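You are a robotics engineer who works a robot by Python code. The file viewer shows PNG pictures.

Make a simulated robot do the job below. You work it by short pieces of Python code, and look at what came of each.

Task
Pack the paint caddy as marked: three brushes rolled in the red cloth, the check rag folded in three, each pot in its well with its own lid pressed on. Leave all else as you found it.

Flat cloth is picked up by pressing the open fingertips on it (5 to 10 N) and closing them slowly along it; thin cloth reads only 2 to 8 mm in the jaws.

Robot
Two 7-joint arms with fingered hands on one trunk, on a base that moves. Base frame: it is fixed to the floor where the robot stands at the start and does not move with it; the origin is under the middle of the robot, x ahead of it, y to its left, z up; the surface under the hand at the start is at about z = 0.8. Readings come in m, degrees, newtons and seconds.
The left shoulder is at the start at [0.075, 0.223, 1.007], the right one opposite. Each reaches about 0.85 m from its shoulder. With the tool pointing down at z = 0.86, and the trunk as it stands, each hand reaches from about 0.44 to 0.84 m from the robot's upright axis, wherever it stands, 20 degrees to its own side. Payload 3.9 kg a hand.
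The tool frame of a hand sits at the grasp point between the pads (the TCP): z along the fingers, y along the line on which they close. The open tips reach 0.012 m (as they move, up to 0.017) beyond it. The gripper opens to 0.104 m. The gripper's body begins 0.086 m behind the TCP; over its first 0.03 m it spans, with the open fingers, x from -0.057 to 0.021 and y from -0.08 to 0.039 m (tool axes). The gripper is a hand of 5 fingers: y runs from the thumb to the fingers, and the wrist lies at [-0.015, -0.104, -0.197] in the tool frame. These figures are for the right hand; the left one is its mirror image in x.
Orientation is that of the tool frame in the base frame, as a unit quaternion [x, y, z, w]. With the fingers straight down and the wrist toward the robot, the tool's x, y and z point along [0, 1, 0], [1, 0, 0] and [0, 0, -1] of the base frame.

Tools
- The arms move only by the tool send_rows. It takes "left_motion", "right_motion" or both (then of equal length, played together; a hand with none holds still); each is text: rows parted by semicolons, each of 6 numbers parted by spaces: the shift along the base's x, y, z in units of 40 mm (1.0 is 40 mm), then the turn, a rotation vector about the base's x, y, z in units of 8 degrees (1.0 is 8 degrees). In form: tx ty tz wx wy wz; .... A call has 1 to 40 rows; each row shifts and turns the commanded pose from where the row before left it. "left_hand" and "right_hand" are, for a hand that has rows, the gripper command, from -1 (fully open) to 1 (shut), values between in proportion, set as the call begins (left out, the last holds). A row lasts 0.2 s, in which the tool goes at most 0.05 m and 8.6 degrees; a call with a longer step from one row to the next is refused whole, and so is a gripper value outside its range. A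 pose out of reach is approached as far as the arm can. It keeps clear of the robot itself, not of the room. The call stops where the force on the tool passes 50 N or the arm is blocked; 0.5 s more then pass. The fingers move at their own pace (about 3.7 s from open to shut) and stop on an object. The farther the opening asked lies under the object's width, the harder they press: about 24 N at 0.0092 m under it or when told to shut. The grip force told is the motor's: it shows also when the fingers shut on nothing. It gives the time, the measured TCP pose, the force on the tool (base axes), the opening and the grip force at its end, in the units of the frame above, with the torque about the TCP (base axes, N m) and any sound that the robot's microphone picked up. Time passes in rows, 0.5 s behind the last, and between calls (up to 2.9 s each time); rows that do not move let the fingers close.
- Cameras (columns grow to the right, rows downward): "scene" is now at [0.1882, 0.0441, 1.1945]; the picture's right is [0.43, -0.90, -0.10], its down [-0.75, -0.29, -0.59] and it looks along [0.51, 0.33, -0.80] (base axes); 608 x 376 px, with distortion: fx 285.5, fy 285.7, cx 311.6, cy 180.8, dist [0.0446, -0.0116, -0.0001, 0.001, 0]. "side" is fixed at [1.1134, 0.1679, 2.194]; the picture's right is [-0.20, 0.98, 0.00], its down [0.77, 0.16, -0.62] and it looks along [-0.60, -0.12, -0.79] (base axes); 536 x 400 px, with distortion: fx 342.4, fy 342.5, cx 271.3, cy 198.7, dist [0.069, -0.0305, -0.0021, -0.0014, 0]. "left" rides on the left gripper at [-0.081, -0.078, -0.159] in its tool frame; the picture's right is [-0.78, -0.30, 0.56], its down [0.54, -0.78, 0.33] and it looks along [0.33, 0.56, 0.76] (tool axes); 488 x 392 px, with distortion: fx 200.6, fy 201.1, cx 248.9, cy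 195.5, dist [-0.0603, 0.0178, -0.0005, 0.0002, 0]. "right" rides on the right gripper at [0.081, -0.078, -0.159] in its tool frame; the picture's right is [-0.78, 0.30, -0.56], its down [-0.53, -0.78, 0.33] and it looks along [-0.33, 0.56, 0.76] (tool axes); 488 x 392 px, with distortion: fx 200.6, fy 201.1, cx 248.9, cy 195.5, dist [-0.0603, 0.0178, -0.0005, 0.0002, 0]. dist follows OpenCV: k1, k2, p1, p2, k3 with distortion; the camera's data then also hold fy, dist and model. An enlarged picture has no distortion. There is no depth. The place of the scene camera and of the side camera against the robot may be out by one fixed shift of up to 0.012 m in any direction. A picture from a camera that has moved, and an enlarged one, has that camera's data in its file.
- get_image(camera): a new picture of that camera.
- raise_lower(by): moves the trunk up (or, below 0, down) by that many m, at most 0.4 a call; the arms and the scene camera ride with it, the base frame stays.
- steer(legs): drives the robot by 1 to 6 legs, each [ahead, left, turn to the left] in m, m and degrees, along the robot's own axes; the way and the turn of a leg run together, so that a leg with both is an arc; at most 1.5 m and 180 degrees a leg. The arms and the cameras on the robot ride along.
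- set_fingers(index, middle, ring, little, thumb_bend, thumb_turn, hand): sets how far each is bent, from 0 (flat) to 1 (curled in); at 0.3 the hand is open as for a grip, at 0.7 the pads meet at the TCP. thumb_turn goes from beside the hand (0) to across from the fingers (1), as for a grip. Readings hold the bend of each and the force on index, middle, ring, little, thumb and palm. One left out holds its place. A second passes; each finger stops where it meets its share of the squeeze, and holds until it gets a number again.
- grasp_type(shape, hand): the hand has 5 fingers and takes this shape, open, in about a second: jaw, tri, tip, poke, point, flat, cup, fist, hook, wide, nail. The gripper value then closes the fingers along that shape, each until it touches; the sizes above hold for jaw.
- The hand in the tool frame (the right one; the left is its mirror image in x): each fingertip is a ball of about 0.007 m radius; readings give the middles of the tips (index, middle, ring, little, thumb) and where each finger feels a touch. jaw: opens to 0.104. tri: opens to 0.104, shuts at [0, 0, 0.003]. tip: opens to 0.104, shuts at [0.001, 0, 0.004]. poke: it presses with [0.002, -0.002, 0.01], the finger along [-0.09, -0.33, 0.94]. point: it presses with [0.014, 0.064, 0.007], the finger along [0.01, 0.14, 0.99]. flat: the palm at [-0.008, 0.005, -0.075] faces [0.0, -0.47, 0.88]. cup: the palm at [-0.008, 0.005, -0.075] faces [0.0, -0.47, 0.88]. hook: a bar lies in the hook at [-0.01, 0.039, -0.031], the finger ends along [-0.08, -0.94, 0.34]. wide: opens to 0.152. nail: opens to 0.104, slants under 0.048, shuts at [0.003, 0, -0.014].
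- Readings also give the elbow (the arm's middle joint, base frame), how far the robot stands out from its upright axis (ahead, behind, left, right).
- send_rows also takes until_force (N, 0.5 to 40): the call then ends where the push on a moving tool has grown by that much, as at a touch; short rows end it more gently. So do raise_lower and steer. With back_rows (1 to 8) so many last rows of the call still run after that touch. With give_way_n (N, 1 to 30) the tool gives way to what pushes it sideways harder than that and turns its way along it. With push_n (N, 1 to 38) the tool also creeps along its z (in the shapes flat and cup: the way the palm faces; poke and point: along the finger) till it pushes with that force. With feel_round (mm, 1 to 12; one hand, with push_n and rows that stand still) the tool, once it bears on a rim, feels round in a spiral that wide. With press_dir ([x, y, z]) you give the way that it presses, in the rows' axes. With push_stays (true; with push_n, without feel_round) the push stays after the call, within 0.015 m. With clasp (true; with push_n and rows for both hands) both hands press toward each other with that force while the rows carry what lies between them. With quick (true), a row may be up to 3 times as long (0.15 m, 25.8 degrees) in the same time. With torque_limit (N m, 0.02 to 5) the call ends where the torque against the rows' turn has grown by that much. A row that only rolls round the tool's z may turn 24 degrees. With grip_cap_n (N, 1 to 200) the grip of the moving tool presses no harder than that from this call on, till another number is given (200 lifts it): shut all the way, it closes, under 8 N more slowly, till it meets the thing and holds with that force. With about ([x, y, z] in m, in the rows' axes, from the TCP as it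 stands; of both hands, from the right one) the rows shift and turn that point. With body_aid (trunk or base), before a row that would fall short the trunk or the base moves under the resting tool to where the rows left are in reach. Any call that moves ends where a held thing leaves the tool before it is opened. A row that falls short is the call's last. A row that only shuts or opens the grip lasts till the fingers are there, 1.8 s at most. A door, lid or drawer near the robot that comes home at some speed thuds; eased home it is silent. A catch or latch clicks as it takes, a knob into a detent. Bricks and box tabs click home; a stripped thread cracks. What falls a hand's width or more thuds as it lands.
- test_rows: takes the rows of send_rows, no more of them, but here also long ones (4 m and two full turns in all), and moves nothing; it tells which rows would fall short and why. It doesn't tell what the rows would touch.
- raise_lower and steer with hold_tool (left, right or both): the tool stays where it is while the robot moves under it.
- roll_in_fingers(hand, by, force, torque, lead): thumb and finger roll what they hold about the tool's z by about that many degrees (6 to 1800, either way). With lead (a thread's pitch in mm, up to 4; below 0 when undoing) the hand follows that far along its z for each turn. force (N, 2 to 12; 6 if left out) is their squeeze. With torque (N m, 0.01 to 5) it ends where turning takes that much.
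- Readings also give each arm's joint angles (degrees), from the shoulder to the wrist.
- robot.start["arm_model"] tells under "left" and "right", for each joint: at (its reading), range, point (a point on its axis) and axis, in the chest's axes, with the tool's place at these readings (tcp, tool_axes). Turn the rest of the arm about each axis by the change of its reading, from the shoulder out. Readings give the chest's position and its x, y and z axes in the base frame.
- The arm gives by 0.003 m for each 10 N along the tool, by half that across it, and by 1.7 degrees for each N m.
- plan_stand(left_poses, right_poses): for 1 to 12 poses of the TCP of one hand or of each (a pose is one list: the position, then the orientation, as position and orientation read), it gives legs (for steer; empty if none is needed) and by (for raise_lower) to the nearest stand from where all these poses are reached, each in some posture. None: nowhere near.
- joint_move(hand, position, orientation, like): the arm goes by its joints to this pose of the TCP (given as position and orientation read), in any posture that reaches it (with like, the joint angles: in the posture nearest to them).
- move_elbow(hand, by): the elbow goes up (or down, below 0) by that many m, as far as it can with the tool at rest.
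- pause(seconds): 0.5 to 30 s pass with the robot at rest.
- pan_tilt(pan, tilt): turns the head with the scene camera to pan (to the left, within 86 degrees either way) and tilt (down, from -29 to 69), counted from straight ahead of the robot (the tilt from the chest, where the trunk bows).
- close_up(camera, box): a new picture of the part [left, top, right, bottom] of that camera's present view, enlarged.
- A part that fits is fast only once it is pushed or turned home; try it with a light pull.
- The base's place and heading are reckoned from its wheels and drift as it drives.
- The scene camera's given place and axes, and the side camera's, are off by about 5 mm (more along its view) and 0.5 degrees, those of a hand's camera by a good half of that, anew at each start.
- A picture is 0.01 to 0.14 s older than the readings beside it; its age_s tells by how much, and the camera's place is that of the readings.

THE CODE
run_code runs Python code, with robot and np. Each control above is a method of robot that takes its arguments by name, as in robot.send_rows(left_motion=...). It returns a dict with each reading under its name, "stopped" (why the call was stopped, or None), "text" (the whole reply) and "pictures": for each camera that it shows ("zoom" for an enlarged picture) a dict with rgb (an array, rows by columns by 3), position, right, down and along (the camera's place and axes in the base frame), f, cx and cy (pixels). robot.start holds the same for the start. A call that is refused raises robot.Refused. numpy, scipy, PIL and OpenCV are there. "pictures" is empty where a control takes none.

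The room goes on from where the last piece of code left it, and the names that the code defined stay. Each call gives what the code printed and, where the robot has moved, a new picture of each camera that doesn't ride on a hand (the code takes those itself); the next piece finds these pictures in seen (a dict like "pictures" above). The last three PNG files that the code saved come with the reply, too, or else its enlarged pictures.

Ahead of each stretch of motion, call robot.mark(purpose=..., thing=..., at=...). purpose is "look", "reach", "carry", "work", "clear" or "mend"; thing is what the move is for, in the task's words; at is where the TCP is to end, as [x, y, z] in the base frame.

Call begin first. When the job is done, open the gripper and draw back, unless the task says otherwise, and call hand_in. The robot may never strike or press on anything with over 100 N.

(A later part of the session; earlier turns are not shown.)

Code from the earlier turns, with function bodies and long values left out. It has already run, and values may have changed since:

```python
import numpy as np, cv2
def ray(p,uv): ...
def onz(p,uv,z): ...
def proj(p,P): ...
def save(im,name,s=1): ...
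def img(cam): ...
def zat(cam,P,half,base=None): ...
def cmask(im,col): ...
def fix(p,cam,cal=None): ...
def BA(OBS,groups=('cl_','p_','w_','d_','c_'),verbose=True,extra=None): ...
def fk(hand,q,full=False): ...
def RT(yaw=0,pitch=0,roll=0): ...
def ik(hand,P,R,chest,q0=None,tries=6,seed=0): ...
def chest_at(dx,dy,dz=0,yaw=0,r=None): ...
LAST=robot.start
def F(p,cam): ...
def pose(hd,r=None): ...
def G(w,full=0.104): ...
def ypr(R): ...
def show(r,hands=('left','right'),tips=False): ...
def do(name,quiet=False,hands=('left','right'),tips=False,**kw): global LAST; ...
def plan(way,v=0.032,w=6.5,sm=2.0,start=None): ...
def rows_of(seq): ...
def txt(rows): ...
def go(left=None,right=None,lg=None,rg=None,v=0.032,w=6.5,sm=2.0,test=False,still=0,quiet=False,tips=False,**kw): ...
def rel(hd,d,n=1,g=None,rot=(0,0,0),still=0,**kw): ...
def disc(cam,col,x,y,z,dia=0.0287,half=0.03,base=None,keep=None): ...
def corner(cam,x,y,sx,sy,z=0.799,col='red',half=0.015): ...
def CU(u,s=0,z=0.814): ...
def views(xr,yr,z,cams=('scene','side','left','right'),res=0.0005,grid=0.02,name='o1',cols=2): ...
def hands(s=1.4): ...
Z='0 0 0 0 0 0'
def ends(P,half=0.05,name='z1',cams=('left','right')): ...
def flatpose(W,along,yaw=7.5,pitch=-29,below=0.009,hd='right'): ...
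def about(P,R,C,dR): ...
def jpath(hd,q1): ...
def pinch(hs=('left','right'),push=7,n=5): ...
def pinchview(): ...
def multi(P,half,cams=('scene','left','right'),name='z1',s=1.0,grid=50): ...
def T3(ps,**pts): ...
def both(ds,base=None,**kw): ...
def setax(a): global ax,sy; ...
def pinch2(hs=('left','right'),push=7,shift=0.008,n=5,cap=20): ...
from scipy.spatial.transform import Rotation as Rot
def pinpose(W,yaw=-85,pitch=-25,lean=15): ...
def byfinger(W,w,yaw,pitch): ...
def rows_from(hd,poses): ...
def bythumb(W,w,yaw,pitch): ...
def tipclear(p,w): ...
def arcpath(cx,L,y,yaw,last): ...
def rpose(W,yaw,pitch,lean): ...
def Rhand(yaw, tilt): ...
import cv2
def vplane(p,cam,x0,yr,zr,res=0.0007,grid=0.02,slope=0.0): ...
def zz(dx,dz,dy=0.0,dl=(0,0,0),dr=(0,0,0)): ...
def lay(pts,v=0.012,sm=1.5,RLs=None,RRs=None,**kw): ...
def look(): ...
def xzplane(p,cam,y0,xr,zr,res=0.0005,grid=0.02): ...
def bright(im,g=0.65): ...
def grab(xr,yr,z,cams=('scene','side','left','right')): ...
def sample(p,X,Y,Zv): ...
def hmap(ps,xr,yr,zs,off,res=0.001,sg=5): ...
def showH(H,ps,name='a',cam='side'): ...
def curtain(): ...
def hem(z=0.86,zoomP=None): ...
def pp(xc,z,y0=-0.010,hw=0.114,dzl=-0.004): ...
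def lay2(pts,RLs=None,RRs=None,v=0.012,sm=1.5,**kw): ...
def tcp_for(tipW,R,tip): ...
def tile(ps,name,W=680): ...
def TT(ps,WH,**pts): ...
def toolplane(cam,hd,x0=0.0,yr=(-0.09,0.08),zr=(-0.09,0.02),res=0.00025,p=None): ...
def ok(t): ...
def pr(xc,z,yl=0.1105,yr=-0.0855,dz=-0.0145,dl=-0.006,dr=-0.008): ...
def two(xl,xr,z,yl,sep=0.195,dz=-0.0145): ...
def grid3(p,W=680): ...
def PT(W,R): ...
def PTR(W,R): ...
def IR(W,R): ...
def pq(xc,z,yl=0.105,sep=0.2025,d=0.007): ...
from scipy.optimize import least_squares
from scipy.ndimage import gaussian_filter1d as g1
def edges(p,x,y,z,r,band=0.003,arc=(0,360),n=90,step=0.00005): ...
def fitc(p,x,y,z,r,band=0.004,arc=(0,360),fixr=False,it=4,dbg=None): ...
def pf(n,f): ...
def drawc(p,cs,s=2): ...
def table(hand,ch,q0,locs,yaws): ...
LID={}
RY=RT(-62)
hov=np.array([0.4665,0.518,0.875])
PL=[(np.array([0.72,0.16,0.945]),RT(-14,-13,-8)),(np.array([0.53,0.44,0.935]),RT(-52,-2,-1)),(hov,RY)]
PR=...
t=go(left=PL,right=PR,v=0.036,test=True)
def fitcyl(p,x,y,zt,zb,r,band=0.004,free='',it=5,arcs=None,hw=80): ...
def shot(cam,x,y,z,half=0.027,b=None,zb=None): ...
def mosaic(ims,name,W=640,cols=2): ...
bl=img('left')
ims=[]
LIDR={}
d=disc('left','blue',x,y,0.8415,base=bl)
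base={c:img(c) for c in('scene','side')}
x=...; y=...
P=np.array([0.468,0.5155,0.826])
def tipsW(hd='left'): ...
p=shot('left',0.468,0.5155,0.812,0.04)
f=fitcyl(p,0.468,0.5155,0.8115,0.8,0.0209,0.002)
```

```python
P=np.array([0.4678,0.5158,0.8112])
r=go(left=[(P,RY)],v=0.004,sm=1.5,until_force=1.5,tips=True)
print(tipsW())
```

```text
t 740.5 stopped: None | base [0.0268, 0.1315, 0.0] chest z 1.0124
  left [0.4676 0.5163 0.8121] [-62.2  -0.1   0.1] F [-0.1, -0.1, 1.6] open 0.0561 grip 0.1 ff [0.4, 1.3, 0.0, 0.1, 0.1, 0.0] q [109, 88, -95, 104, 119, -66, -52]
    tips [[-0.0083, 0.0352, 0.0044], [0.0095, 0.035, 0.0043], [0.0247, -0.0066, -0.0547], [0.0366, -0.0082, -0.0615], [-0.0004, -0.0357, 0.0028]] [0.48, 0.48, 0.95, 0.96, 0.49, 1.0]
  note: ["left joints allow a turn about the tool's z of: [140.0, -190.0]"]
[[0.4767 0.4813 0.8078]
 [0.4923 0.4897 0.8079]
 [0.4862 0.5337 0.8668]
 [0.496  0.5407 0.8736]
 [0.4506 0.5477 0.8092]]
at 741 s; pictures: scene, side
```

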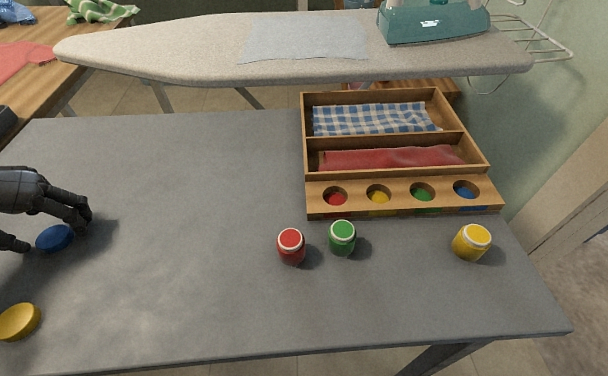

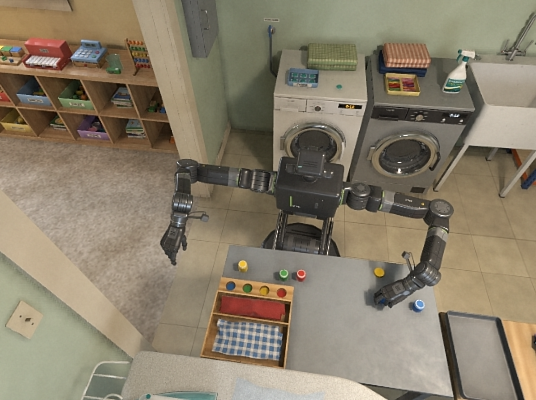

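```python
r=do('send_rows',left_motion='0 0 0.018 0 0 0;'+';'.join([Z]*4),left_hand=1,hands=('left',),tips=True)
print(tipsW())
p=shot('left',0.468,0.5155,0.812,0.04); f=fitcyl(p,0.468,0.5155,0.8115,0.8,0.0209,0.003); pf('blue',f)
save(drawc(p,[(f['x'],f['y'],0.8115,0.0209),(f['x'],f['y'],0.8,0.0209)],1.6),'a')
save(bright(zat('scene',[0.467,0.517,0.812],0.05)['rgb']),'b',1.5)
```

```text
t 742.9 stopped: None | base [0.0268, 0.1315, 0.0] chest z 1.0124
  left [0.4674 0.5163 0.8121] [-62.2  -0.    0.1] F [-0.5, 0.1, 0.4] open 0.0309 grip 24.2 ff [11.9, 11.7, 0.0, 0.0, 23.7, 0.0] q [109, 88, -94, 105, 119, -66, -52]
    tips [[-0.0085, 0.0241, 0.0037], [0.0099, 0.0231, 0.0039], [0.0249, -0.0057, -0.064], [0.036, -0.0067, -0.0694], [0.0, -0.0247, 0.0028]] [0.57, 0.58, 1.0, 1.0, 0.56, 1.0]
  note: ["left joints allow a turn about the tool's z of: [140.0, -190.0]"]
[[0.4711 0.491  0.8084]
 [0.4869 0.5005 0.8082]
 [0.4867 0.5329 0.8761]
 [0.496  0.539  0.8816]
 [0.4559 0.5382 0.8093]]
blue 0.4680 0.5164 z 0.8115 dia 0.0418 inl 0.74
at 743 s; pictures: scene, side, a.png, b.png
```

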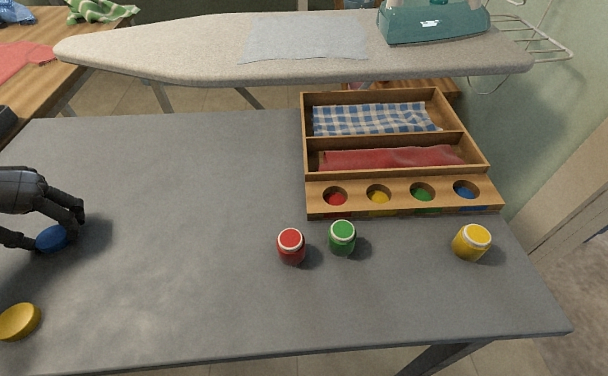

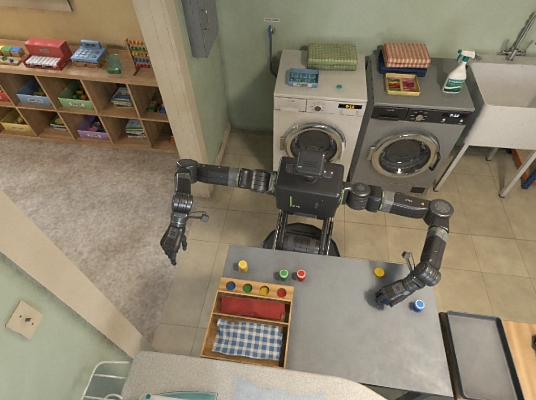

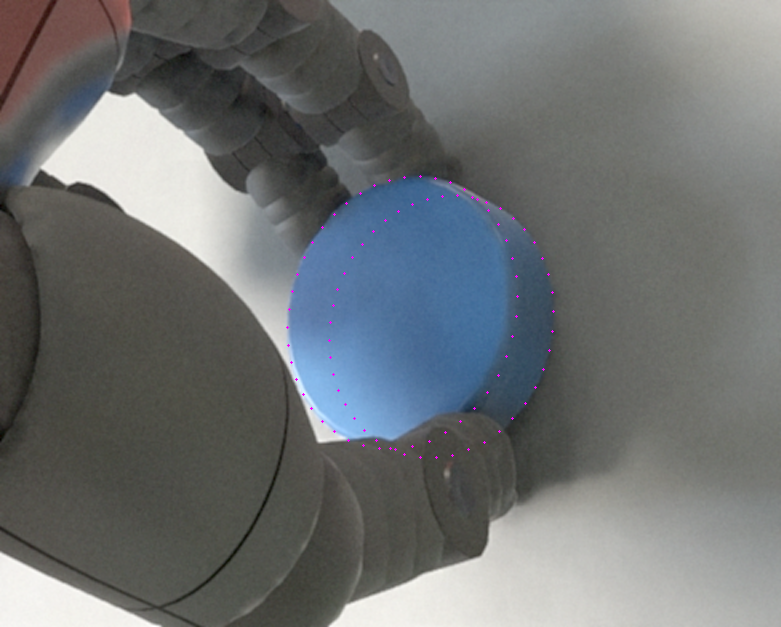

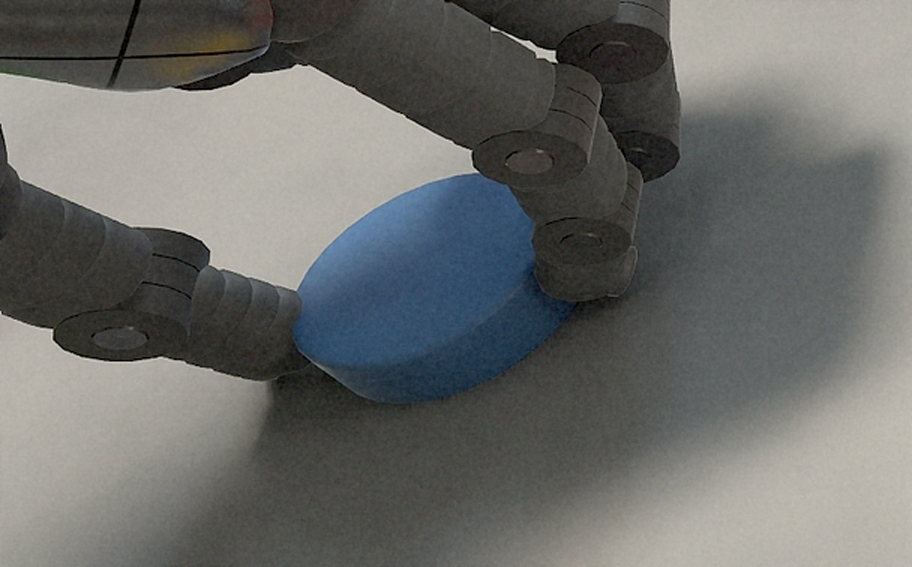

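```python
def intool(P,hd='left'):
    T,R=pose(hd); return R.inv().apply(np.array(P)-T)
def inbase(v,hd='left'):
    T,R=pose(hd); return T+R.apply(v)
lidT=intool([f['x'],f['y'],0.8115]); print('lid top in tool',lidT)
tgt=np.array([0.4776,0.6423,0.886])-np.r_[RY.apply(lidT)[:2],0]
robot.mark(purpose='carry',thing='blue lid',at=list(tgt))
r=go(left=[(np.array([0.468,0.522,0.85]),RY),(np.array([0.474,0.59,0.886]),RY),(tgt,RY)],v=0.022,sm=2.5,still=1,tips=True)
L=inbase(lidT); p=shot('left',L[0],L[1],L[2],0.03,zb=0.80)
f=fitcyl(p,L[0],L[1],L[2],L[2]-0.0115,0.0209,0.002); pf('lid',f); print('pred',L)
a=np.degrees(np.arctan2(p['position'][1]-0.6423,p['position'][0]-0.4776))
g=fitc(p,0.4776,0.6423,0.8415,0.0146,0.002,arc=(a-80,a+80),fixr=True); pf('paint',g)
h=fitc(p,0.4776,0.6423,0.8003,0.02,0.002,arc=(a-80,a+80),fixr=True); pf('foot',h)
save(drawc(p,[(f['x'],f['y'],f['z'],0.0209),(f['x'],f['y'],f['z']-0.0115,0.0209),(g['x'],g['y'],0.8415,0.0146),(h['x'],h['y'],0.8003,0.02)],1.8),'a')
```

```text
lid top in tool [0.00056486 0.00013897 0.00060116]
t 745.4 stopped: None | base [0.0268, 0.1315, 0.0] chest z 1.0123
  left [0.4777 0.6423 0.8853] [-61.8  -0.1  -0. ] F [-0.1, 0.0, 0.1] open 0.0309 grip 24.1 ff [12.0, 11.6, 0.1, 0.0, 23.6, 0.0] q [112, 85, -85, 77, 122, -89, -66]
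    tips [[-0.0085, 0.0241, 0.0037], [0.0099, 0.0231, 0.0039], [0.0252, -0.0053, -0.0654], [0.037, -0.006, -0.0708], [0.0, -0.0247, 0.0028]] [0.57, 0.58, 1.0, 1.0, 0.56, 1.0]
  note: ["left joints allow a turn about the tool's z of: [70.0, -150.0]"]
lid 0.4782 0.6426 z 0.8847 dia 0.0418 inl 0.77
pred [0.47826368 0.64244367 0.88469883]
paint 0.4778 0.6424 z 0.8415 dia 0.0292 inl 1.00
foot 0.4774 0.6424 z 0.8003 dia 0.0400 inl 0.98
at 745 s; pictures: scene, side, a.png
```

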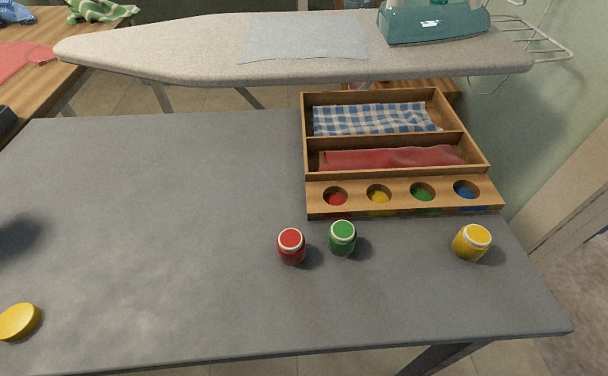

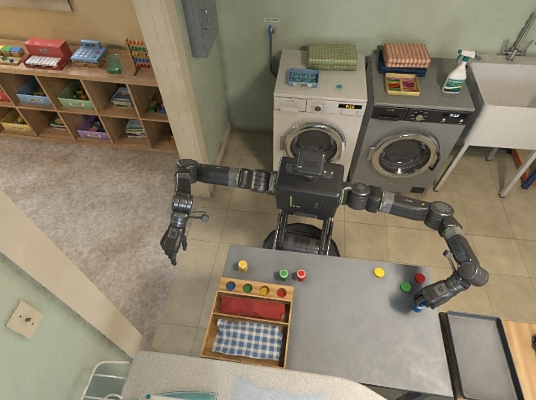

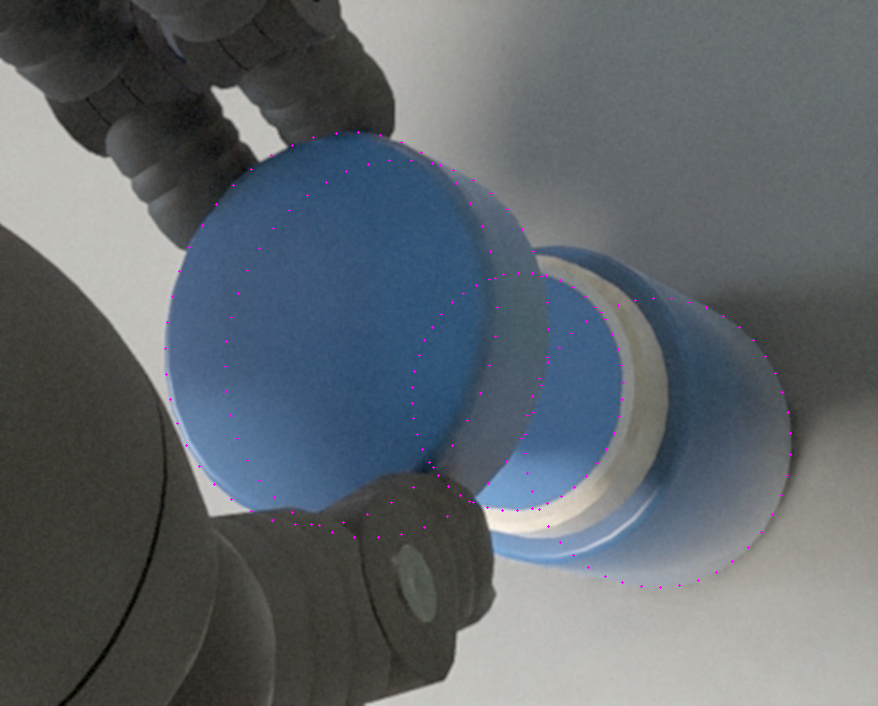

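```python
T,_=pose('left'); xy=T[:2]+np.array([0.4777-0.4782,0.6424-0.6426])
robot.mark(purpose='carry',thing='blue lid',at=[*xy,0.848])
r=go(left=[(np.r_[xy,0.858],RY),(np.r_[xy,0.843],RY)],v=[0.005,0.002],sm=1.0,until_force=4,tips=True)
def chk(px,py,zfoot=0.8003,name='a',extra=None):
    L=inbase(lidT); p=shot('left',L[0],L[1],L[2],0.03,zb=zfoot)
    f=fitcyl(p,L[0],L[1],L[2],L[2]-0.0115,0.0209,0.002); pf('lid',f); print('pred',L.round(4))
    a=np.degrees(np.arctan2(p['position'][1]-py,p['position'][0]-px))
    h=fitc(p,px,py,zfoot,0.02,0.003,arc=(a-80,a+80),fixr=True); pf('foot',h)
    ims=[drawc(p,[(f['x'],f['y'],f['z'],0.0209),(f['x'],f['y'],f['z']-0.0115,0.0209),(h['x'],h['y'],zfoot,0.02)],1.6)]
    for c in (extra or ('side',)): ims.append(bright(zat(c,[[px,py,L[2]],[px,py,zfoot]],0.04)['rgb']))
    mosaic(ims,name,W=720); return f,h
f,h=chk(0.4777,0.6424)
```

```text
t 748.0 stopped: stopped in row 11 (left hand): the force on the tool changed by as much as was asked; the commanded pose now lies on the row's line, as far along as the tool got | base [0.0268, 0.1315, 0.0] chest z 1.0123
  left [0.4767 0.6419 0.8544] [-61.8   0.    0. ] F [-0.1, 0.1, 0.2] open 0.0297 grip 24.4 ff [13.0, 12.3, 0.0, 0.0, 23.6, 0.0] q [108, 86, -86, 79, 123, -85, -68]
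    tips [[-0.0086, 0.023, 0.0044], [0.0083, 0.0233, 0.0037], [0.0254, -0.0035, -0.0648], [0.037, -0.006, -0.0708], [0.0, -0.0247, 0.0028]] [0.57, 0.57, 1.0, 1.0, 0.56, 1.0]
  note: ["left joints allow a turn about the tool's z of: [100.0, -230.0]", "stopped in row 11 (left hand): the force on the tool changed by as much as was asked; the commanded pose now lies on the row's line, as far along as the tool got"]
lid 0.4770 0.6432 z 0.8538 dia 0.0418 inl 0.42
pred [0.4773 0.642  0.8538]
foot 0.4781 0.6423 z 0.8003 dia 0.0400 inl 0.99
at 748 s; pictures: scene, side, a.png
```

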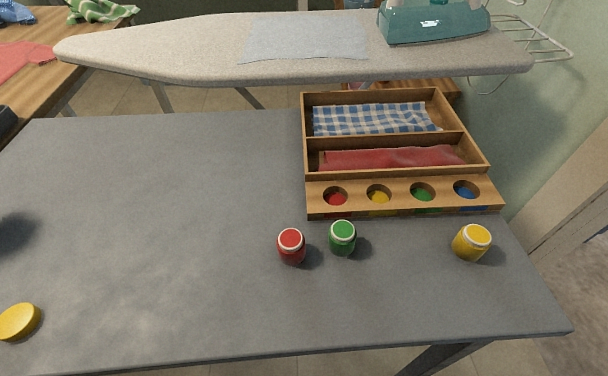

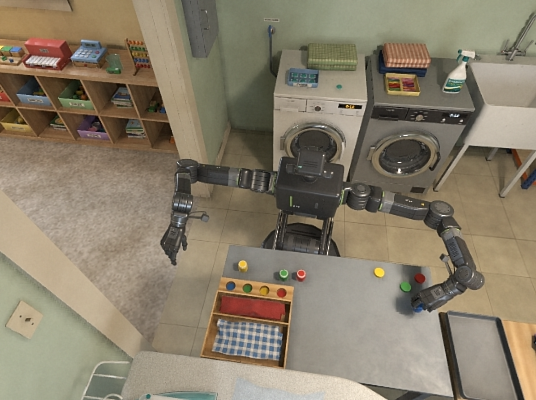

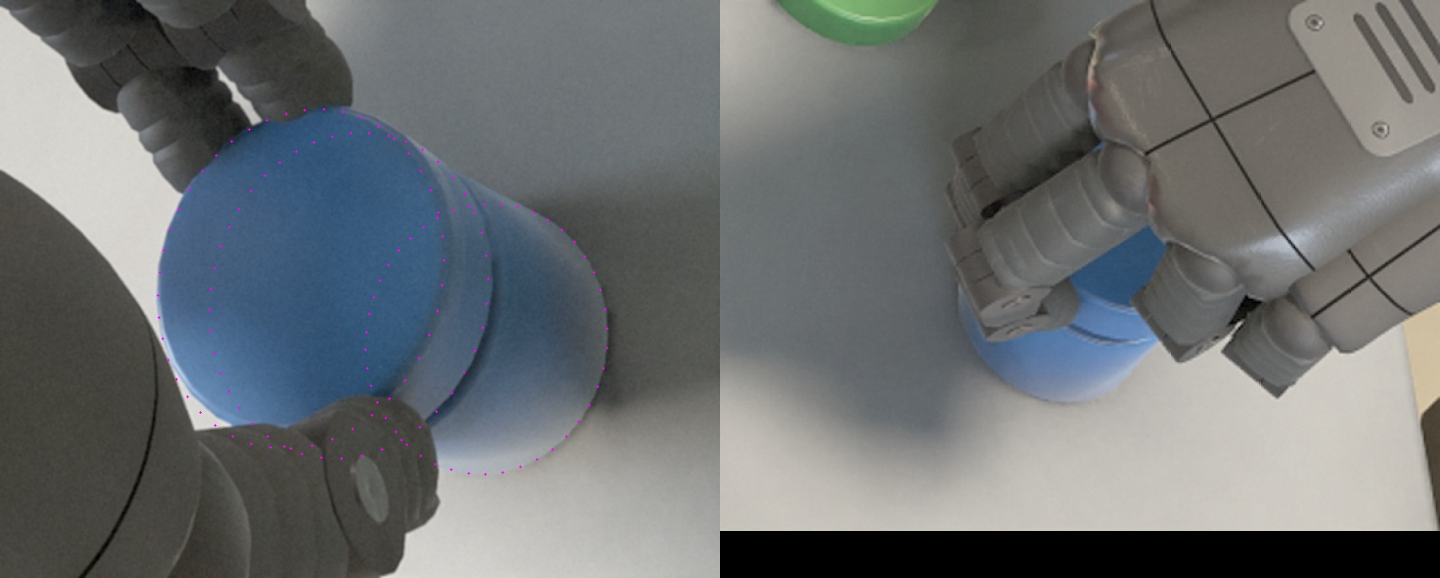

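```python
print(LAST['text'])
L=inbase(lidT); p=shot('left',L[0],L[1],L[2],0.024,zb=0.83)
for dz in (-0.006,-0.003,0,0.003):
    pf('lid z free',fitcyl(p,0.4778,0.6424,L[2]+dz,L[2]+dz-0.0115,0.0209,0.003,'z'))
save(cv2.resize(bright(p['rgb']),None,fx=2.2,fy=2.2,interpolation=cv2.INTER_CUBIC),'a')
q=F(zat('side',[[0.479,0.643,0.84]],0.022),'side'); save(drawc(q,[(0.4789,0.6429,0.8003,0.02),(0.4789,0.6429,0.834,0.02),(0.4789,0.6429,0.8423,0.0209),(0.4789,0.6429,0.8538,0.0209)],2),'b')
```

```text
time_s: 748.0
left_position: [0.4767, 0.6419, 0.8544]
left_orientation: [0.97, 0.244, 0.0, 0.0]
left_contact_force: [-0.1, 0.1, 0.2]
left_wrist_torque: [0.01, -0.02, 0.02]
left_opening: 0.0297
left_grasp_force: 24.4
left_shape: tri
left_bend: [0.57, 0.57, 1.0, 1.0, 0.56, 1.0]
left_finger forces: [13.0, 12.3, 0.0, 0.0, 23.6, 0.0]
left_fingertips: [[-0.0086, 0.023, 0.0044], [0.0083, 0.0233, 0.0037], [0.0254, -0.0035, -0.0648], [0.037, -0.006, -0.0708], [0.0, -0.0247, 0.0028]]
left_touch: [[-0.0072, 0.0207, 0.0046], [0.006, 0.0194, 0.0036], -, -, [0.0004, -0.0207, 0.0033]]
left_joint angles: [108.1, 86.4, -86.1, 78.6, 123.0, -84.8, -68.5]
left_elbow: [0.146, 0.68, 1.008]
right_position: [0.5307, -0.3183, 0.98]
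right_orientation: [0.754, 0.655, 0.036, 0.04]
right_contact_force: [-0.1, 0.1, 0.3]
right_wrist_torque: [-0.01, 0.01, -0.02]
right_opening: 0.0596
right_grasp_force: 0.1
right_shape: tip
right_bend: [0.47, 0.93, 0.95, 0.96, 0.47, 1.0]
right_finger forces: [0.0, 0.0, 0.0, 0.0, 0.1, 0.1]
right_fingertips: [[0.0003, 0.0367, 0.0039], [-0.0093, -0.0037, -0.0468], [-0.0255, -0.0072, -0.0549], [-0.0362, -0.008, -0.0618], [0.0001, -0.0379, 0.003]]
right_joint angles: [154.1, 83.6, -114.1, 107.1, 80.8, -76.3, 31.1]
right_elbow: [0.146, -0.415, 1.041]
left joints allow a turn about the tool's z of: [100.0, -230.0]
trunk travel left (down, up): [-0.135, 0.257]
robot x, y, heading: [0.0268, 0.1315, 0.0]
stands out: [0.56, 0.44, 0.67, 0.61]
chest position: [0.0671, 0.1316, 1.0123]
chest axes: [[0.9725, -0.0003, -0.2331], [0.0003, 1.0, -0.0003], [0.2331, 0.0002, 0.9725]]
head pan, tilt: [-0.1, 35.0]
stopped in row 11 (left hand): the force on the tool changed by as much as was asked; the commanded pose now lies on the row's line, as far along as the tool got
lid z free 0.4757 0.6433 z 0.8556 dia 0.0418 inl 0.65
lid z free 0.4756 0.6434 z 0.8558 dia 0.0418 inl 0.67
lid z free 0.4756 0.6434 z 0.8558 dia 0.0418 inl 0.67
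lid z free 0.4756 0.6434 z 0.8558 dia 0.0418 inl 0.67
at 748 s; pictures: a.png, b.png
```

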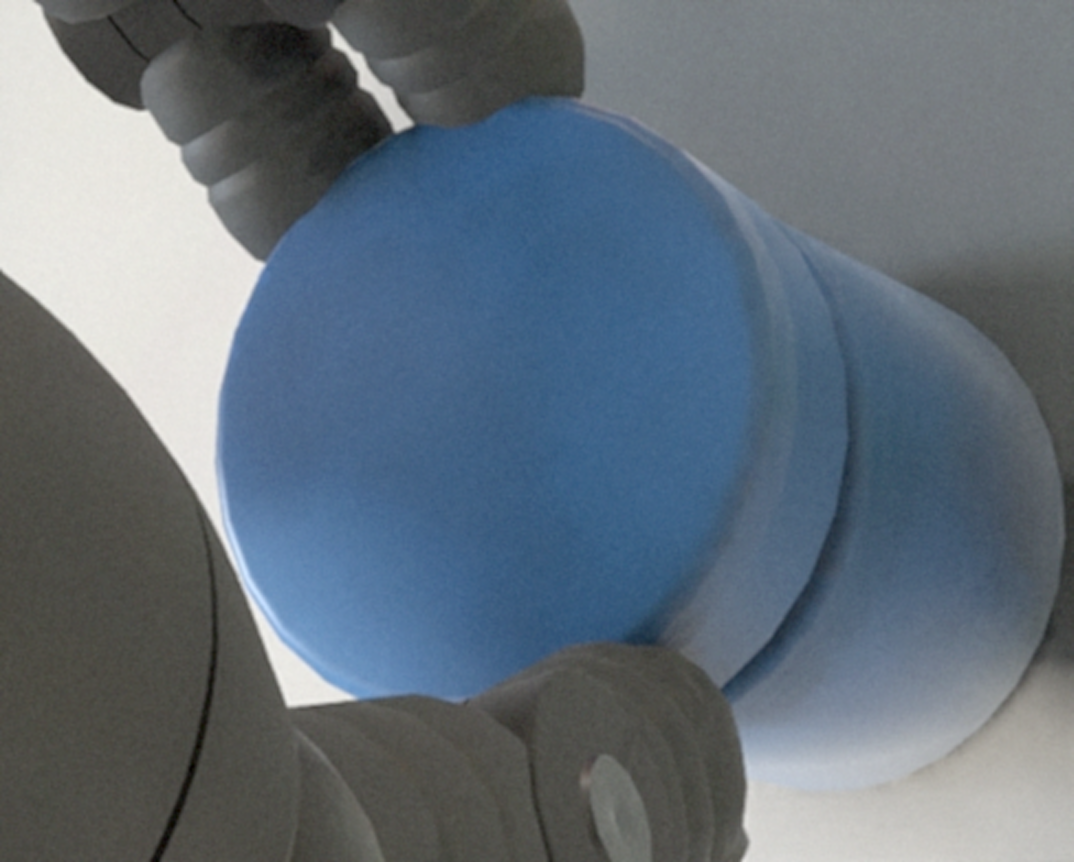

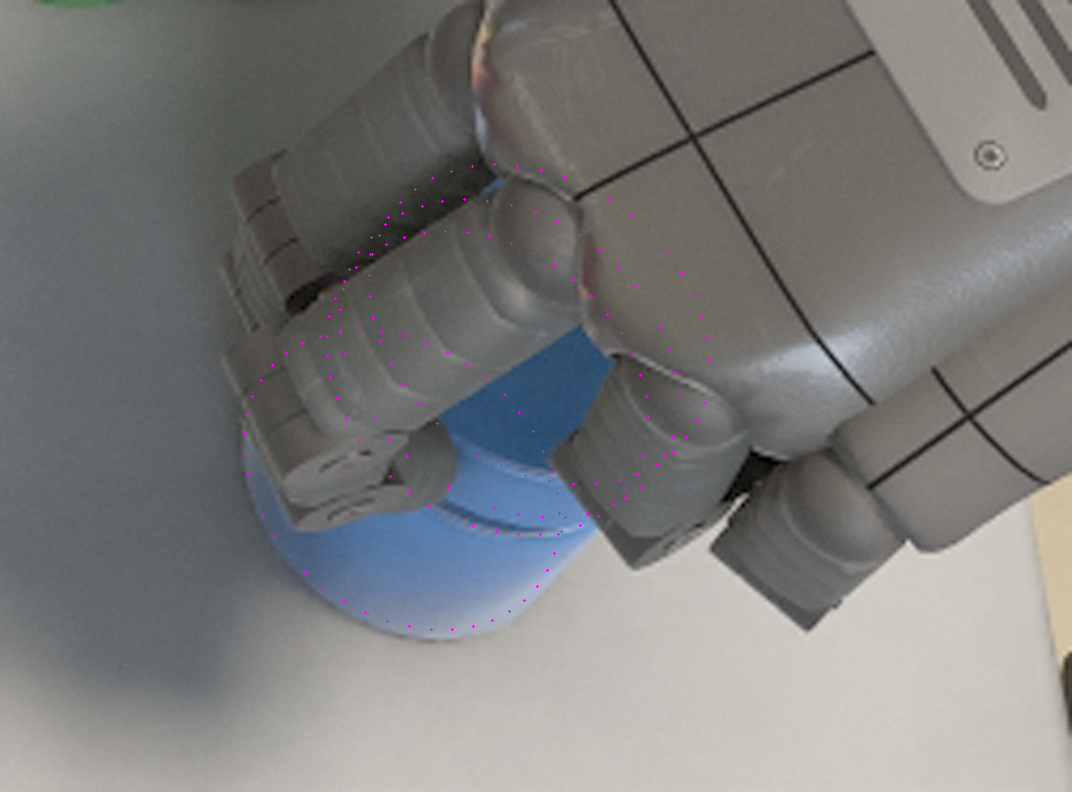

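```python
def circ3(c,n,r,th):
    n=np.array([n[0],n[1],1.0]); n/=np.linalg.norm(n); u=np.cross([0,1,0],n); u/=np.linalg.norm(u); v=np.cross(n,u)
    return np.array(c)+r*(np.outer(np.cos(th),u)+np.outer(np.sin(th),v)),n
def lidres(v,obs,H=0.0115,r=0.0209):
    out=[]; n=np.array([v[3],v[4],1.0]); n/=np.linalg.norm(n)
    for p,which,uv,o_ in obs:
        c=np.array(v[:3])-n*(H if which=='b' else 0)+np.r_[o_,0]; d=ray(p,np.array(uv,float)); o=np.array(p['position'])
        t=((c-o)@n)/(d@n); P=o+d*t[:,None]; out.append(np.linalg.norm(P-c,axis=1)-r)
    return np.concatenate(out)
def U(pts,s): return (np.array(pts,float)+0.5)/s-0.5
obs=[(p,'t',U([(540,97),(400,132),(330,185),(265,262),(232,340),(218,430),(222,510),(245,585),(290,650),(345,692),(600,103)],2.2),(0,0)),
     (p,'b',U([(775,222),(812,270),(838,350),(848,440),(836,510),(810,580),(770,642),(730,682)],2.2),(0,0)),
     (q,'b',U([(445,502),(480,519),(520,528),(560,529),(585,523)],2),(0.0008,0.0006)),
     (q,'t',U([(455,440),(490,462),(520,473),(550,477)],2),(0.0008,0.0006))]
for ob,nm in ((obs,'both'),(obs[:2],'left only')):
    s=least_squares(lambda v:lidres(v,ob),[0.4775,0.6425,0.853,0,0],x_scale=[.001,.001,.001,.05,.05]); print(nm,s.x[:3].round(4),np.degrees(np.arctan(s.x[3:])).round(1),np.abs(s.fun).max().round(5), 'tool n',RY.inv().apply([s.x[3],s.x[4],1]).round(3))
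```

```text
both [0.4779 0.6419 0.8499] [-9.  -0.1] 0.00059 tool n [-0.14  -0.073 -1.   ]
left only [0.4763 0.6422 0.8532] [-4.8 -3. ] 0.00023 tool n [-0.099  0.006 -1.   ]
at 748 s; pictures: none, as the robot has not moved
```

```python
T,R0=pose('left'); n=np.array([-0.095,-0.05,1]); rv=np.cross(n/np.linalg.norm(n),[0,0,1]); R1=Rot.from_rotvec(rv)*R0
robot.mark(purpose='mend',thing='blue lid',at=list(T+[0.0014,0.0002,-0.007]))
r=go(left=[(T+[0.0014,0.0003,-0.0005],R0),(T+[0.0014,0.0002,-0.004],R1),(T+[0.0014,0.0002,-0.010],R1)],v=0.0012,w=1.5,sm=1.0,until_force=3,tips=True)
print([l for l in r['text'].split('\n') if 'touch' in l or 'torque' in l or 'sound' in l])
L=inbase(lidT); p=shot('left',L[0],L[1],L[2],0.026,zb=0.81); q=F(zat('side',[[0.479,0.643,0.835]],0.024),'side')
mosaic([bright(p['rgb']),bright(q['rgb'])],'a',W=800)
```

```text
t 750.6 stopped: stopped in row 10 (left hand): the force on the tool changed by as much as was asked; the commanded pose now lies on the row's line, as far along as the tool got | base [0.0268, 0.1315, 0.0] chest z 1.0123
  left [0.4788 0.6425 0.8499] [-62.    0.   -6.3] F [0.2, 0.4, 1.7] open 0.0295 grip 24.1 ff [13.1, 12.5, 0.1, 0.0, 23.6, 0.0] q [107, 82, -86, 72, 125, -90, -68]
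    tips [[-0.0082, 0.0235, 0.0042], [0.0083, 0.0233, 0.0037], [0.0254, -0.0035, -0.0648], [0.037, -0.006, -0.0708], [-0.0026, -0.0256, 0.0025]] [0.57, 0.58, 1.0, 1.0, 0.56, 1.0]
  note: ["left joints allow a turn about the tool's z of: [40.0, -150.0]", "stopped in row 10 (left hand): the force on the tool changed by as much as was asked; the commanded pose now lies on the row's line, as far along as the tool got"]
['left_wrist_torque: [-0.05, -0.03, 0.0]', 'left_touch: [[-0.0065, 0.0201, 0.0053], [0.0059, 0.0187, 0.0041], -, -, [-0.0021, -0.0205, 0.0029]]', 'right_wrist_torque: [-0.02, 0.0, -0.03]']
at 751 s; pictures: scene, side, a.png
```

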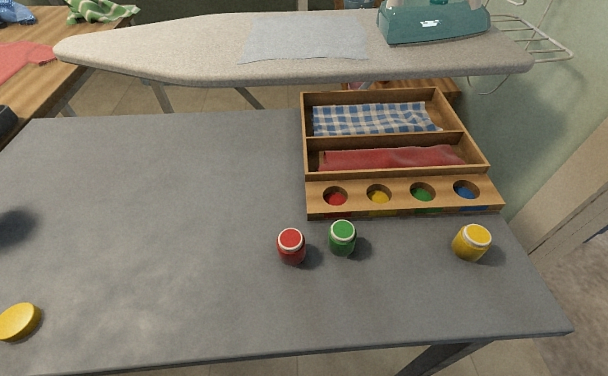

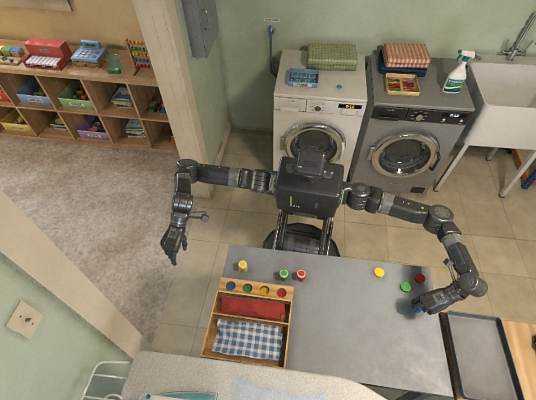

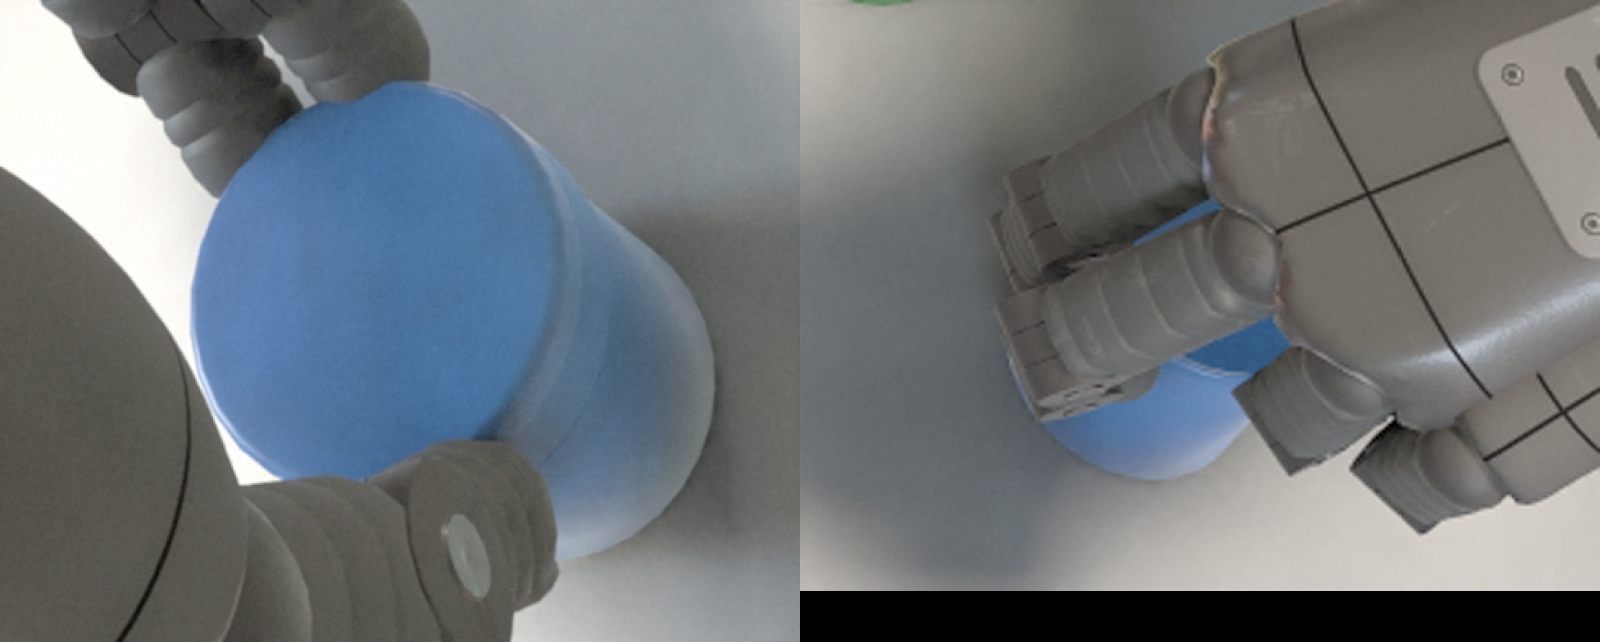

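```python
def edges3(p,c,n2,r,th,band,step=0.00005):
    rs=np.arange(r-band,r+band,step); P1,n=circ3([0,0,0],n2,1.0,th); P=np.array(c)+P1[:,None,:]*rs[None,:,None]
    uv=proj(p,P.reshape(-1,3)).astype(np.float32).reshape(len(th),len(rs),2)
    im=cv2.remap(cv2.GaussianBlur(p['rgb'],(0,0),0.7).astype(np.float32),uv[...,0],uv[...,1],cv2.INTER_LINEAR)
    g=np.linalg.norm(g1(im,3,axis=1,order=1),axis=2); g[:,:3]=0; g[:,-3:]=0; j=g.argmax(1); i=np.arange(len(th))
    ok=(j>4)&(j<len(rs)-5)&(uv[i,j,0]>2)&(uv[i,j,1]>2)&(uv[i,j,0]<p['rgb'].shape[1]-3)&(uv[i,j,1]<p['rgb'].shape[0]-3)
    return uv[i,j][ok].astype(float)
def fitlid(p,c,n2=(0,0),band=0.002,it=5,bottom=True,H=0.0115):
    v=np.r_[c,n2]; o=np.array(p['position'])
    for k in range(it):
        a=np.arctan2(v[1]-o[1],v[0]-o[0]); bd=max(0.0007,band*0.6**k); n=np.array([v[3],v[4],1]); n/=np.linalg.norm(n)
        ob=[(p,'t',edges3(p,v[:3],v[3:],0.0209,a+np.radians(np.linspace(-88,88,70)),bd),(0,0))]
        if bottom: ob.append((p,'b',edges3(p,v[:3]-n*H,v[3:],0.0209,a+np.pi+np.radians(np.linspace(-85,85,70)),bd),(0,0)))
        s=least_squares(lambda w:lidres(w,ob,H),v,loss='cauchy',f_scale=0.00015,x_scale=[.001,.001,.001,.05,.05]); v=s.x
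    print('lid',v[:3].round(4),'tilt',np.degrees(np.arctan(v[3:])).round(1),'inl',round((np.abs(lidres(v,ob,H))<0.0002).sum()/140,2)); return v
def drawlid(p,v,s=2,H=0.0115,extra=()):
    im=drawc(p,extra,s); th=np.radians(np.arange(0,360,8)); P,n=circ3(v[:3],v[3:],0.0209,th)
    for u,w in proj(p,np.vstack([P,P-n*H])): cv2.circle(im,(int(round((u+.5)*s-.5)),int(round((w+.5)*s-.5))),1,(255,255,0),-1)
    return im
for z0 in(0.846,0.849,0.852):
    v=fitlid(p,[0.479+(0.849-z0)*0.6,0.6425,z0])
a=np.degrees(np.arctan2(p['position'][1]-0.6423,p['position'][0]-0.4776))
p2=shot('left',L[0],L[1],L[2],0.03,zb=0.80); h=fitc(p2,0.4785,0.6424,0.8003,0.02,0.003,arc=(a-80,a+80),fixr=True); pf('foot',h)
save(drawlid(p,v,2.2,extra=[(h['x'],h['y'],0.8003,0.02),(h['x'],h['y'],0.834,0.02)]),'a')
save(drawc(q,[(0.4789,0.6429,0.8003,0.02),(0.4789,0.6429,0.834,0.0205),(0.4789,0.6429,0.8465,0.0209)],2),'b')
```

```text
lid [0.4815 0.6442 0.8476] tilt [12.1  6.8] inl 0.48
lid [0.4771 0.6434 0.8505] tilt [2.7 1. ] inl 0.64
lid [0.4739 0.6447 0.8484] tilt [-25.   17.4] inl 0.61
foot 0.4780 0.6428 z 0.8003 dia 0.0400 inl 0.91
at 751 s; pictures: a.png, b.png
```

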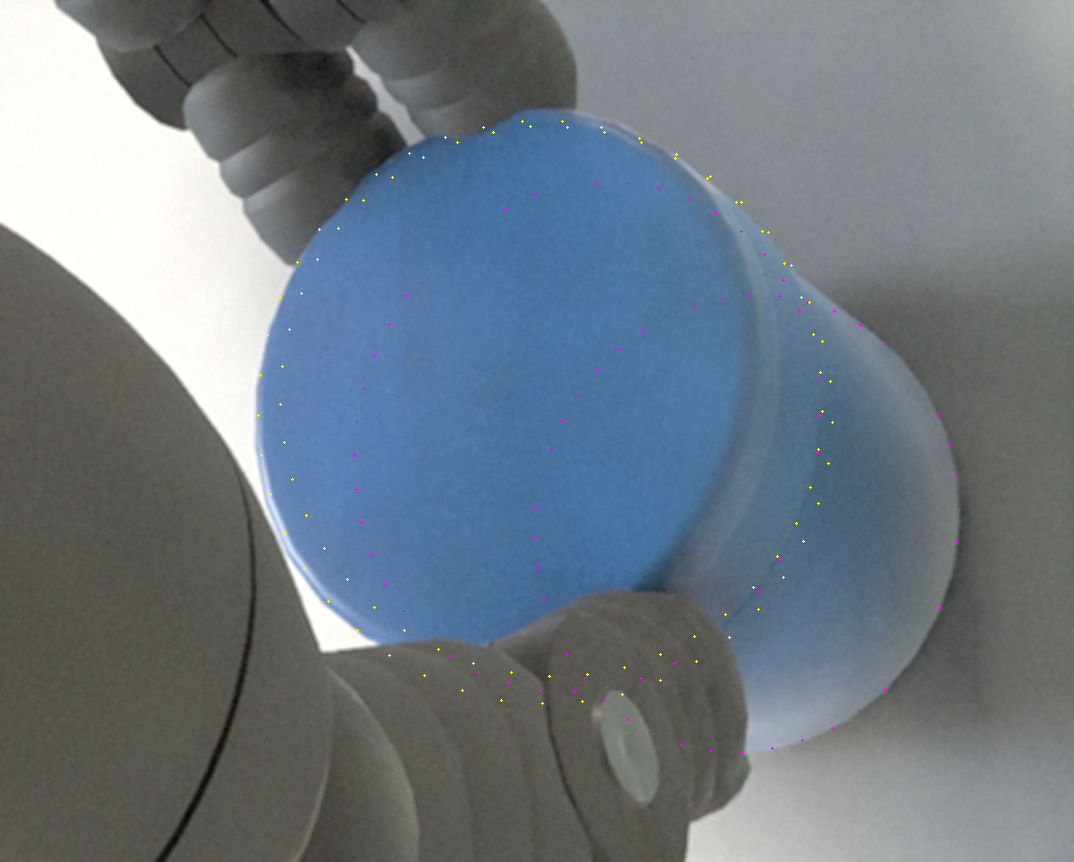

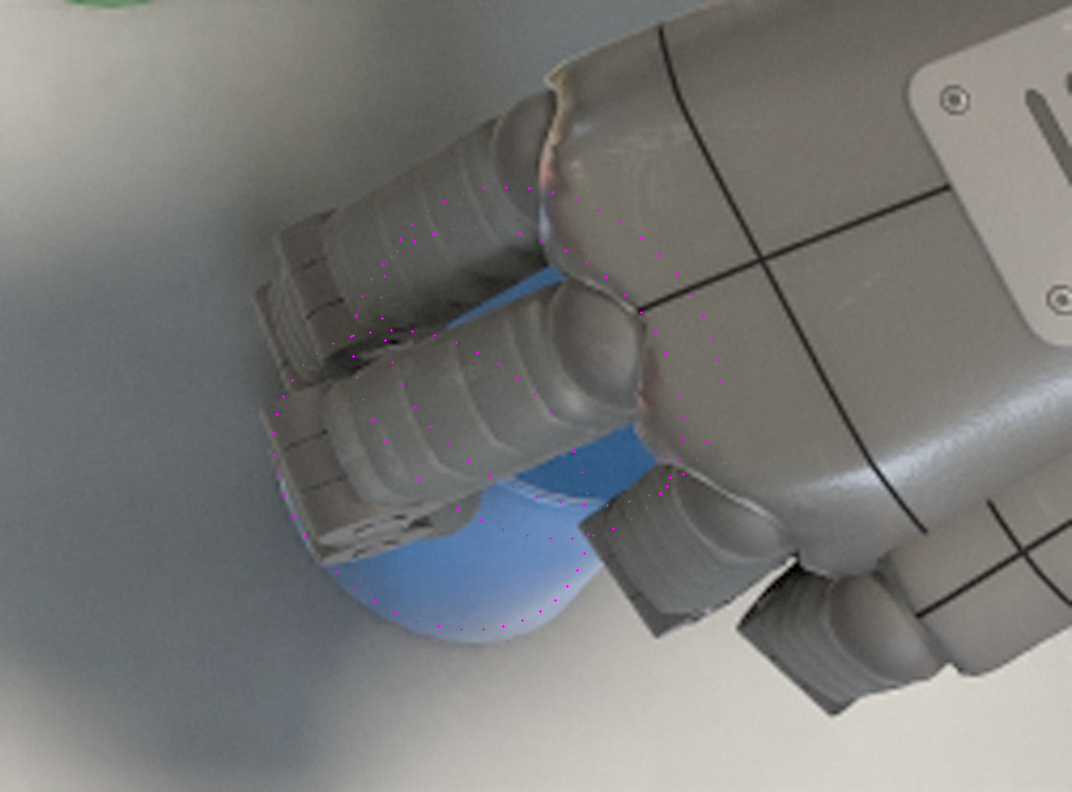

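```python
obs=[(p,'t',U([(540,108),(590,113),(400,150),(340,207),(295,265),(268,340),(256,420),(262,480),(285,550),(330,610),(370,640)],2.2),(0,0)),
     (p,'b',U([(820,420),(815,470),(800,520),(775,565),(745,603),(730,618)],2.2),(0,0))]
s=least_squares(lambda v:lidres(v,obs),[0.478,0.6425,0.849,0,0],x_scale=[.001,.001,.001,.05,.05]); print(s.x[:3].round(4),np.degrees(np.arctan(s.x[3:])).round(1),np.abs(s.fun).max().round(5))
T,_=pose('left')
robot.mark(purpose='work',thing='blue lid',at=list(T+[0,0,-0.003]))
r=do('send_rows',left_motion=';'.join(['0 0 -0.025 0 0 0']*12),until_force=18,hands=('left',),tips=True)
print([l for l in r['text'].split('\n') if 'touch' in l or 'torque' in l or 'sound' in l])
L=inbase(lidT); p=shot('left',L[0],L[1],L[2],0.026,zb=0.81); q=F(zat('side',[[0.479,0.643,0.835]],0.024),'side')
mosaic([bright(p['rgb']),bright(q['rgb'])],'a',W=800)
```

```text
[0.4773 0.6427 0.8492] [0.6 0.4] 0.00021
t 753.3 stopped: None | base [0.0268, 0.1315, 0.0] chest z 1.0125
  left [0.4783 0.6414 0.8449] [-61.9  -0.4  -6. ] F [-2.1, 0.7, 14.2] open 0.0302 grip 23.3 ff [12.3, 13.0, 0.1, 0.0, 25.1, 0.0] q [106, 82, -86, 72, 126, -89, -69]
    tips [[-0.0094, 0.023, 0.0036], [0.0093, 0.0224, 0.0033], [0.0254, -0.0035, -0.0648], [0.037, -0.006, -0.0708], [-0.0002, -0.0262, 0.0025]] [0.58, 0.59, 1.0, 1.0, 0.56, 1.0]
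  note: ["left joints allow a turn about the tool's z of: [50.0, -230.0]", 'heard: snap']
['left_wrist_torque: [-0.14, -0.08, 0.02]', 'left_touch: [[-0.0068, 0.0189, 0.0032], [0.0065, 0.0179, 0.0026], -, -, [0.0003, -0.0211, 0.0019]]', 'right_wrist_torque: [-0.02, 0.0, -0.02]']
at 753 s; pictures: scene, side, a.png
```

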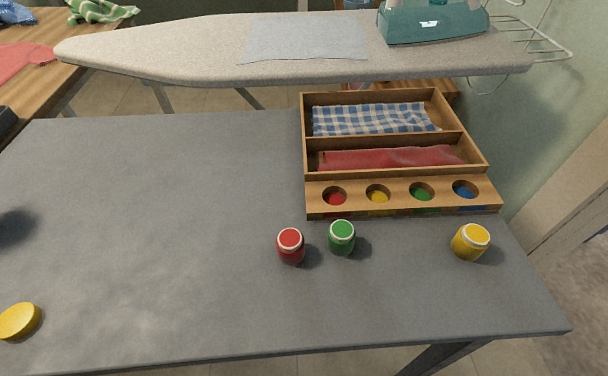

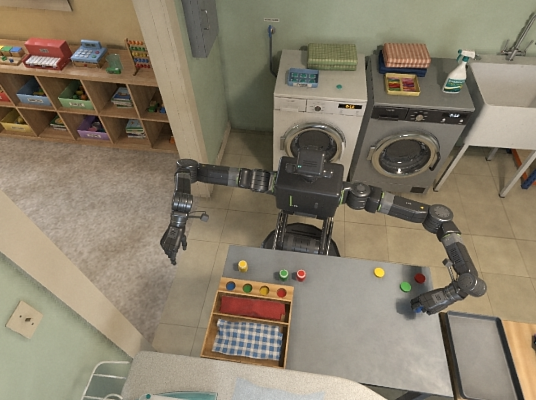

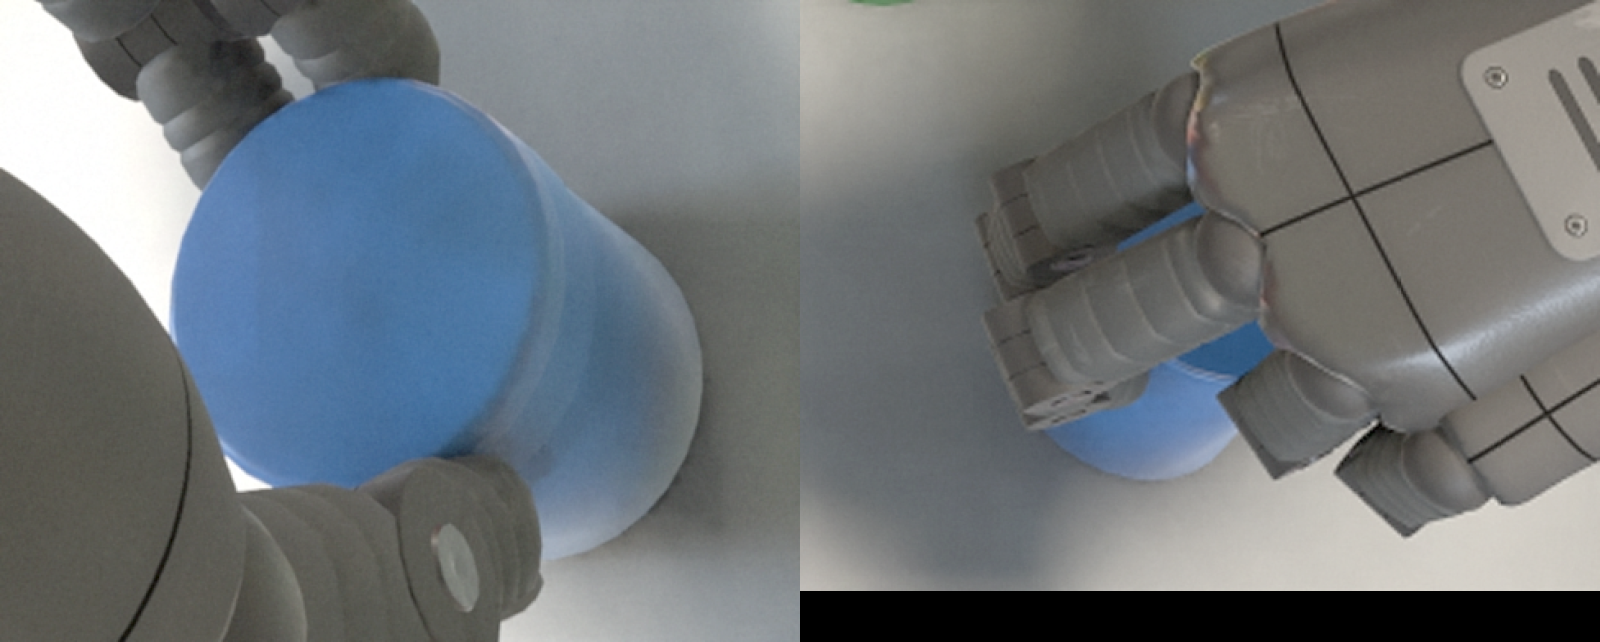

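```python
T,R1=pose('left')
robot.mark(purpose='carry',thing='blue pot',at=[0.478,0.635,0.878])
r=do('send_rows',left_motion='0 0 0.1 0 0 0;0 0 0.15 0 0 0;0 0 0.2 0 0 0;0 -0.05 0.25 0 0 0;0 -0.1 0.25 0 0 0;'+Z+';'+Z,hands=('left',),tips=True)
L=inbase(lidT); p=shot('left',L[0],L[1],L[2],0.028,zb=L[2]-0.05); q=F(zat('side',[[0.479,0.64,0.85]],0.035),'side')
mosaic([bright(p['rgb']),bright(q['rgb'])],'a',W=800)
```

```text
t 755.0 stopped: None | base [0.0268, 0.1315, 0.0] chest z 1.0123
  left [0.4788 0.6365 0.8754] [-62.    0.   -6.3] F [0.2, 0.3, -0.9] open 0.0298 grip 24.4 ff [12.1, 11.4, 0.0, 0.1, 22.6, 0.0] q [109, 82, -83, 72, 124, -93, -65]
    tips [[-0.0094, 0.023, 0.0036], [0.0093, 0.0236, 0.0045], [0.0254, -0.0035, -0.0648], [0.037, -0.006, -0.0708], [0.0001, -0.0248, 0.0033]] [0.58, 0.58, 1.0, 1.0, 0.56, 1.0]
  note: ["left joints allow a turn about the tool's z of: [40.0, -210.0]"]
at 755 s; pictures: scene, side, a.png
```

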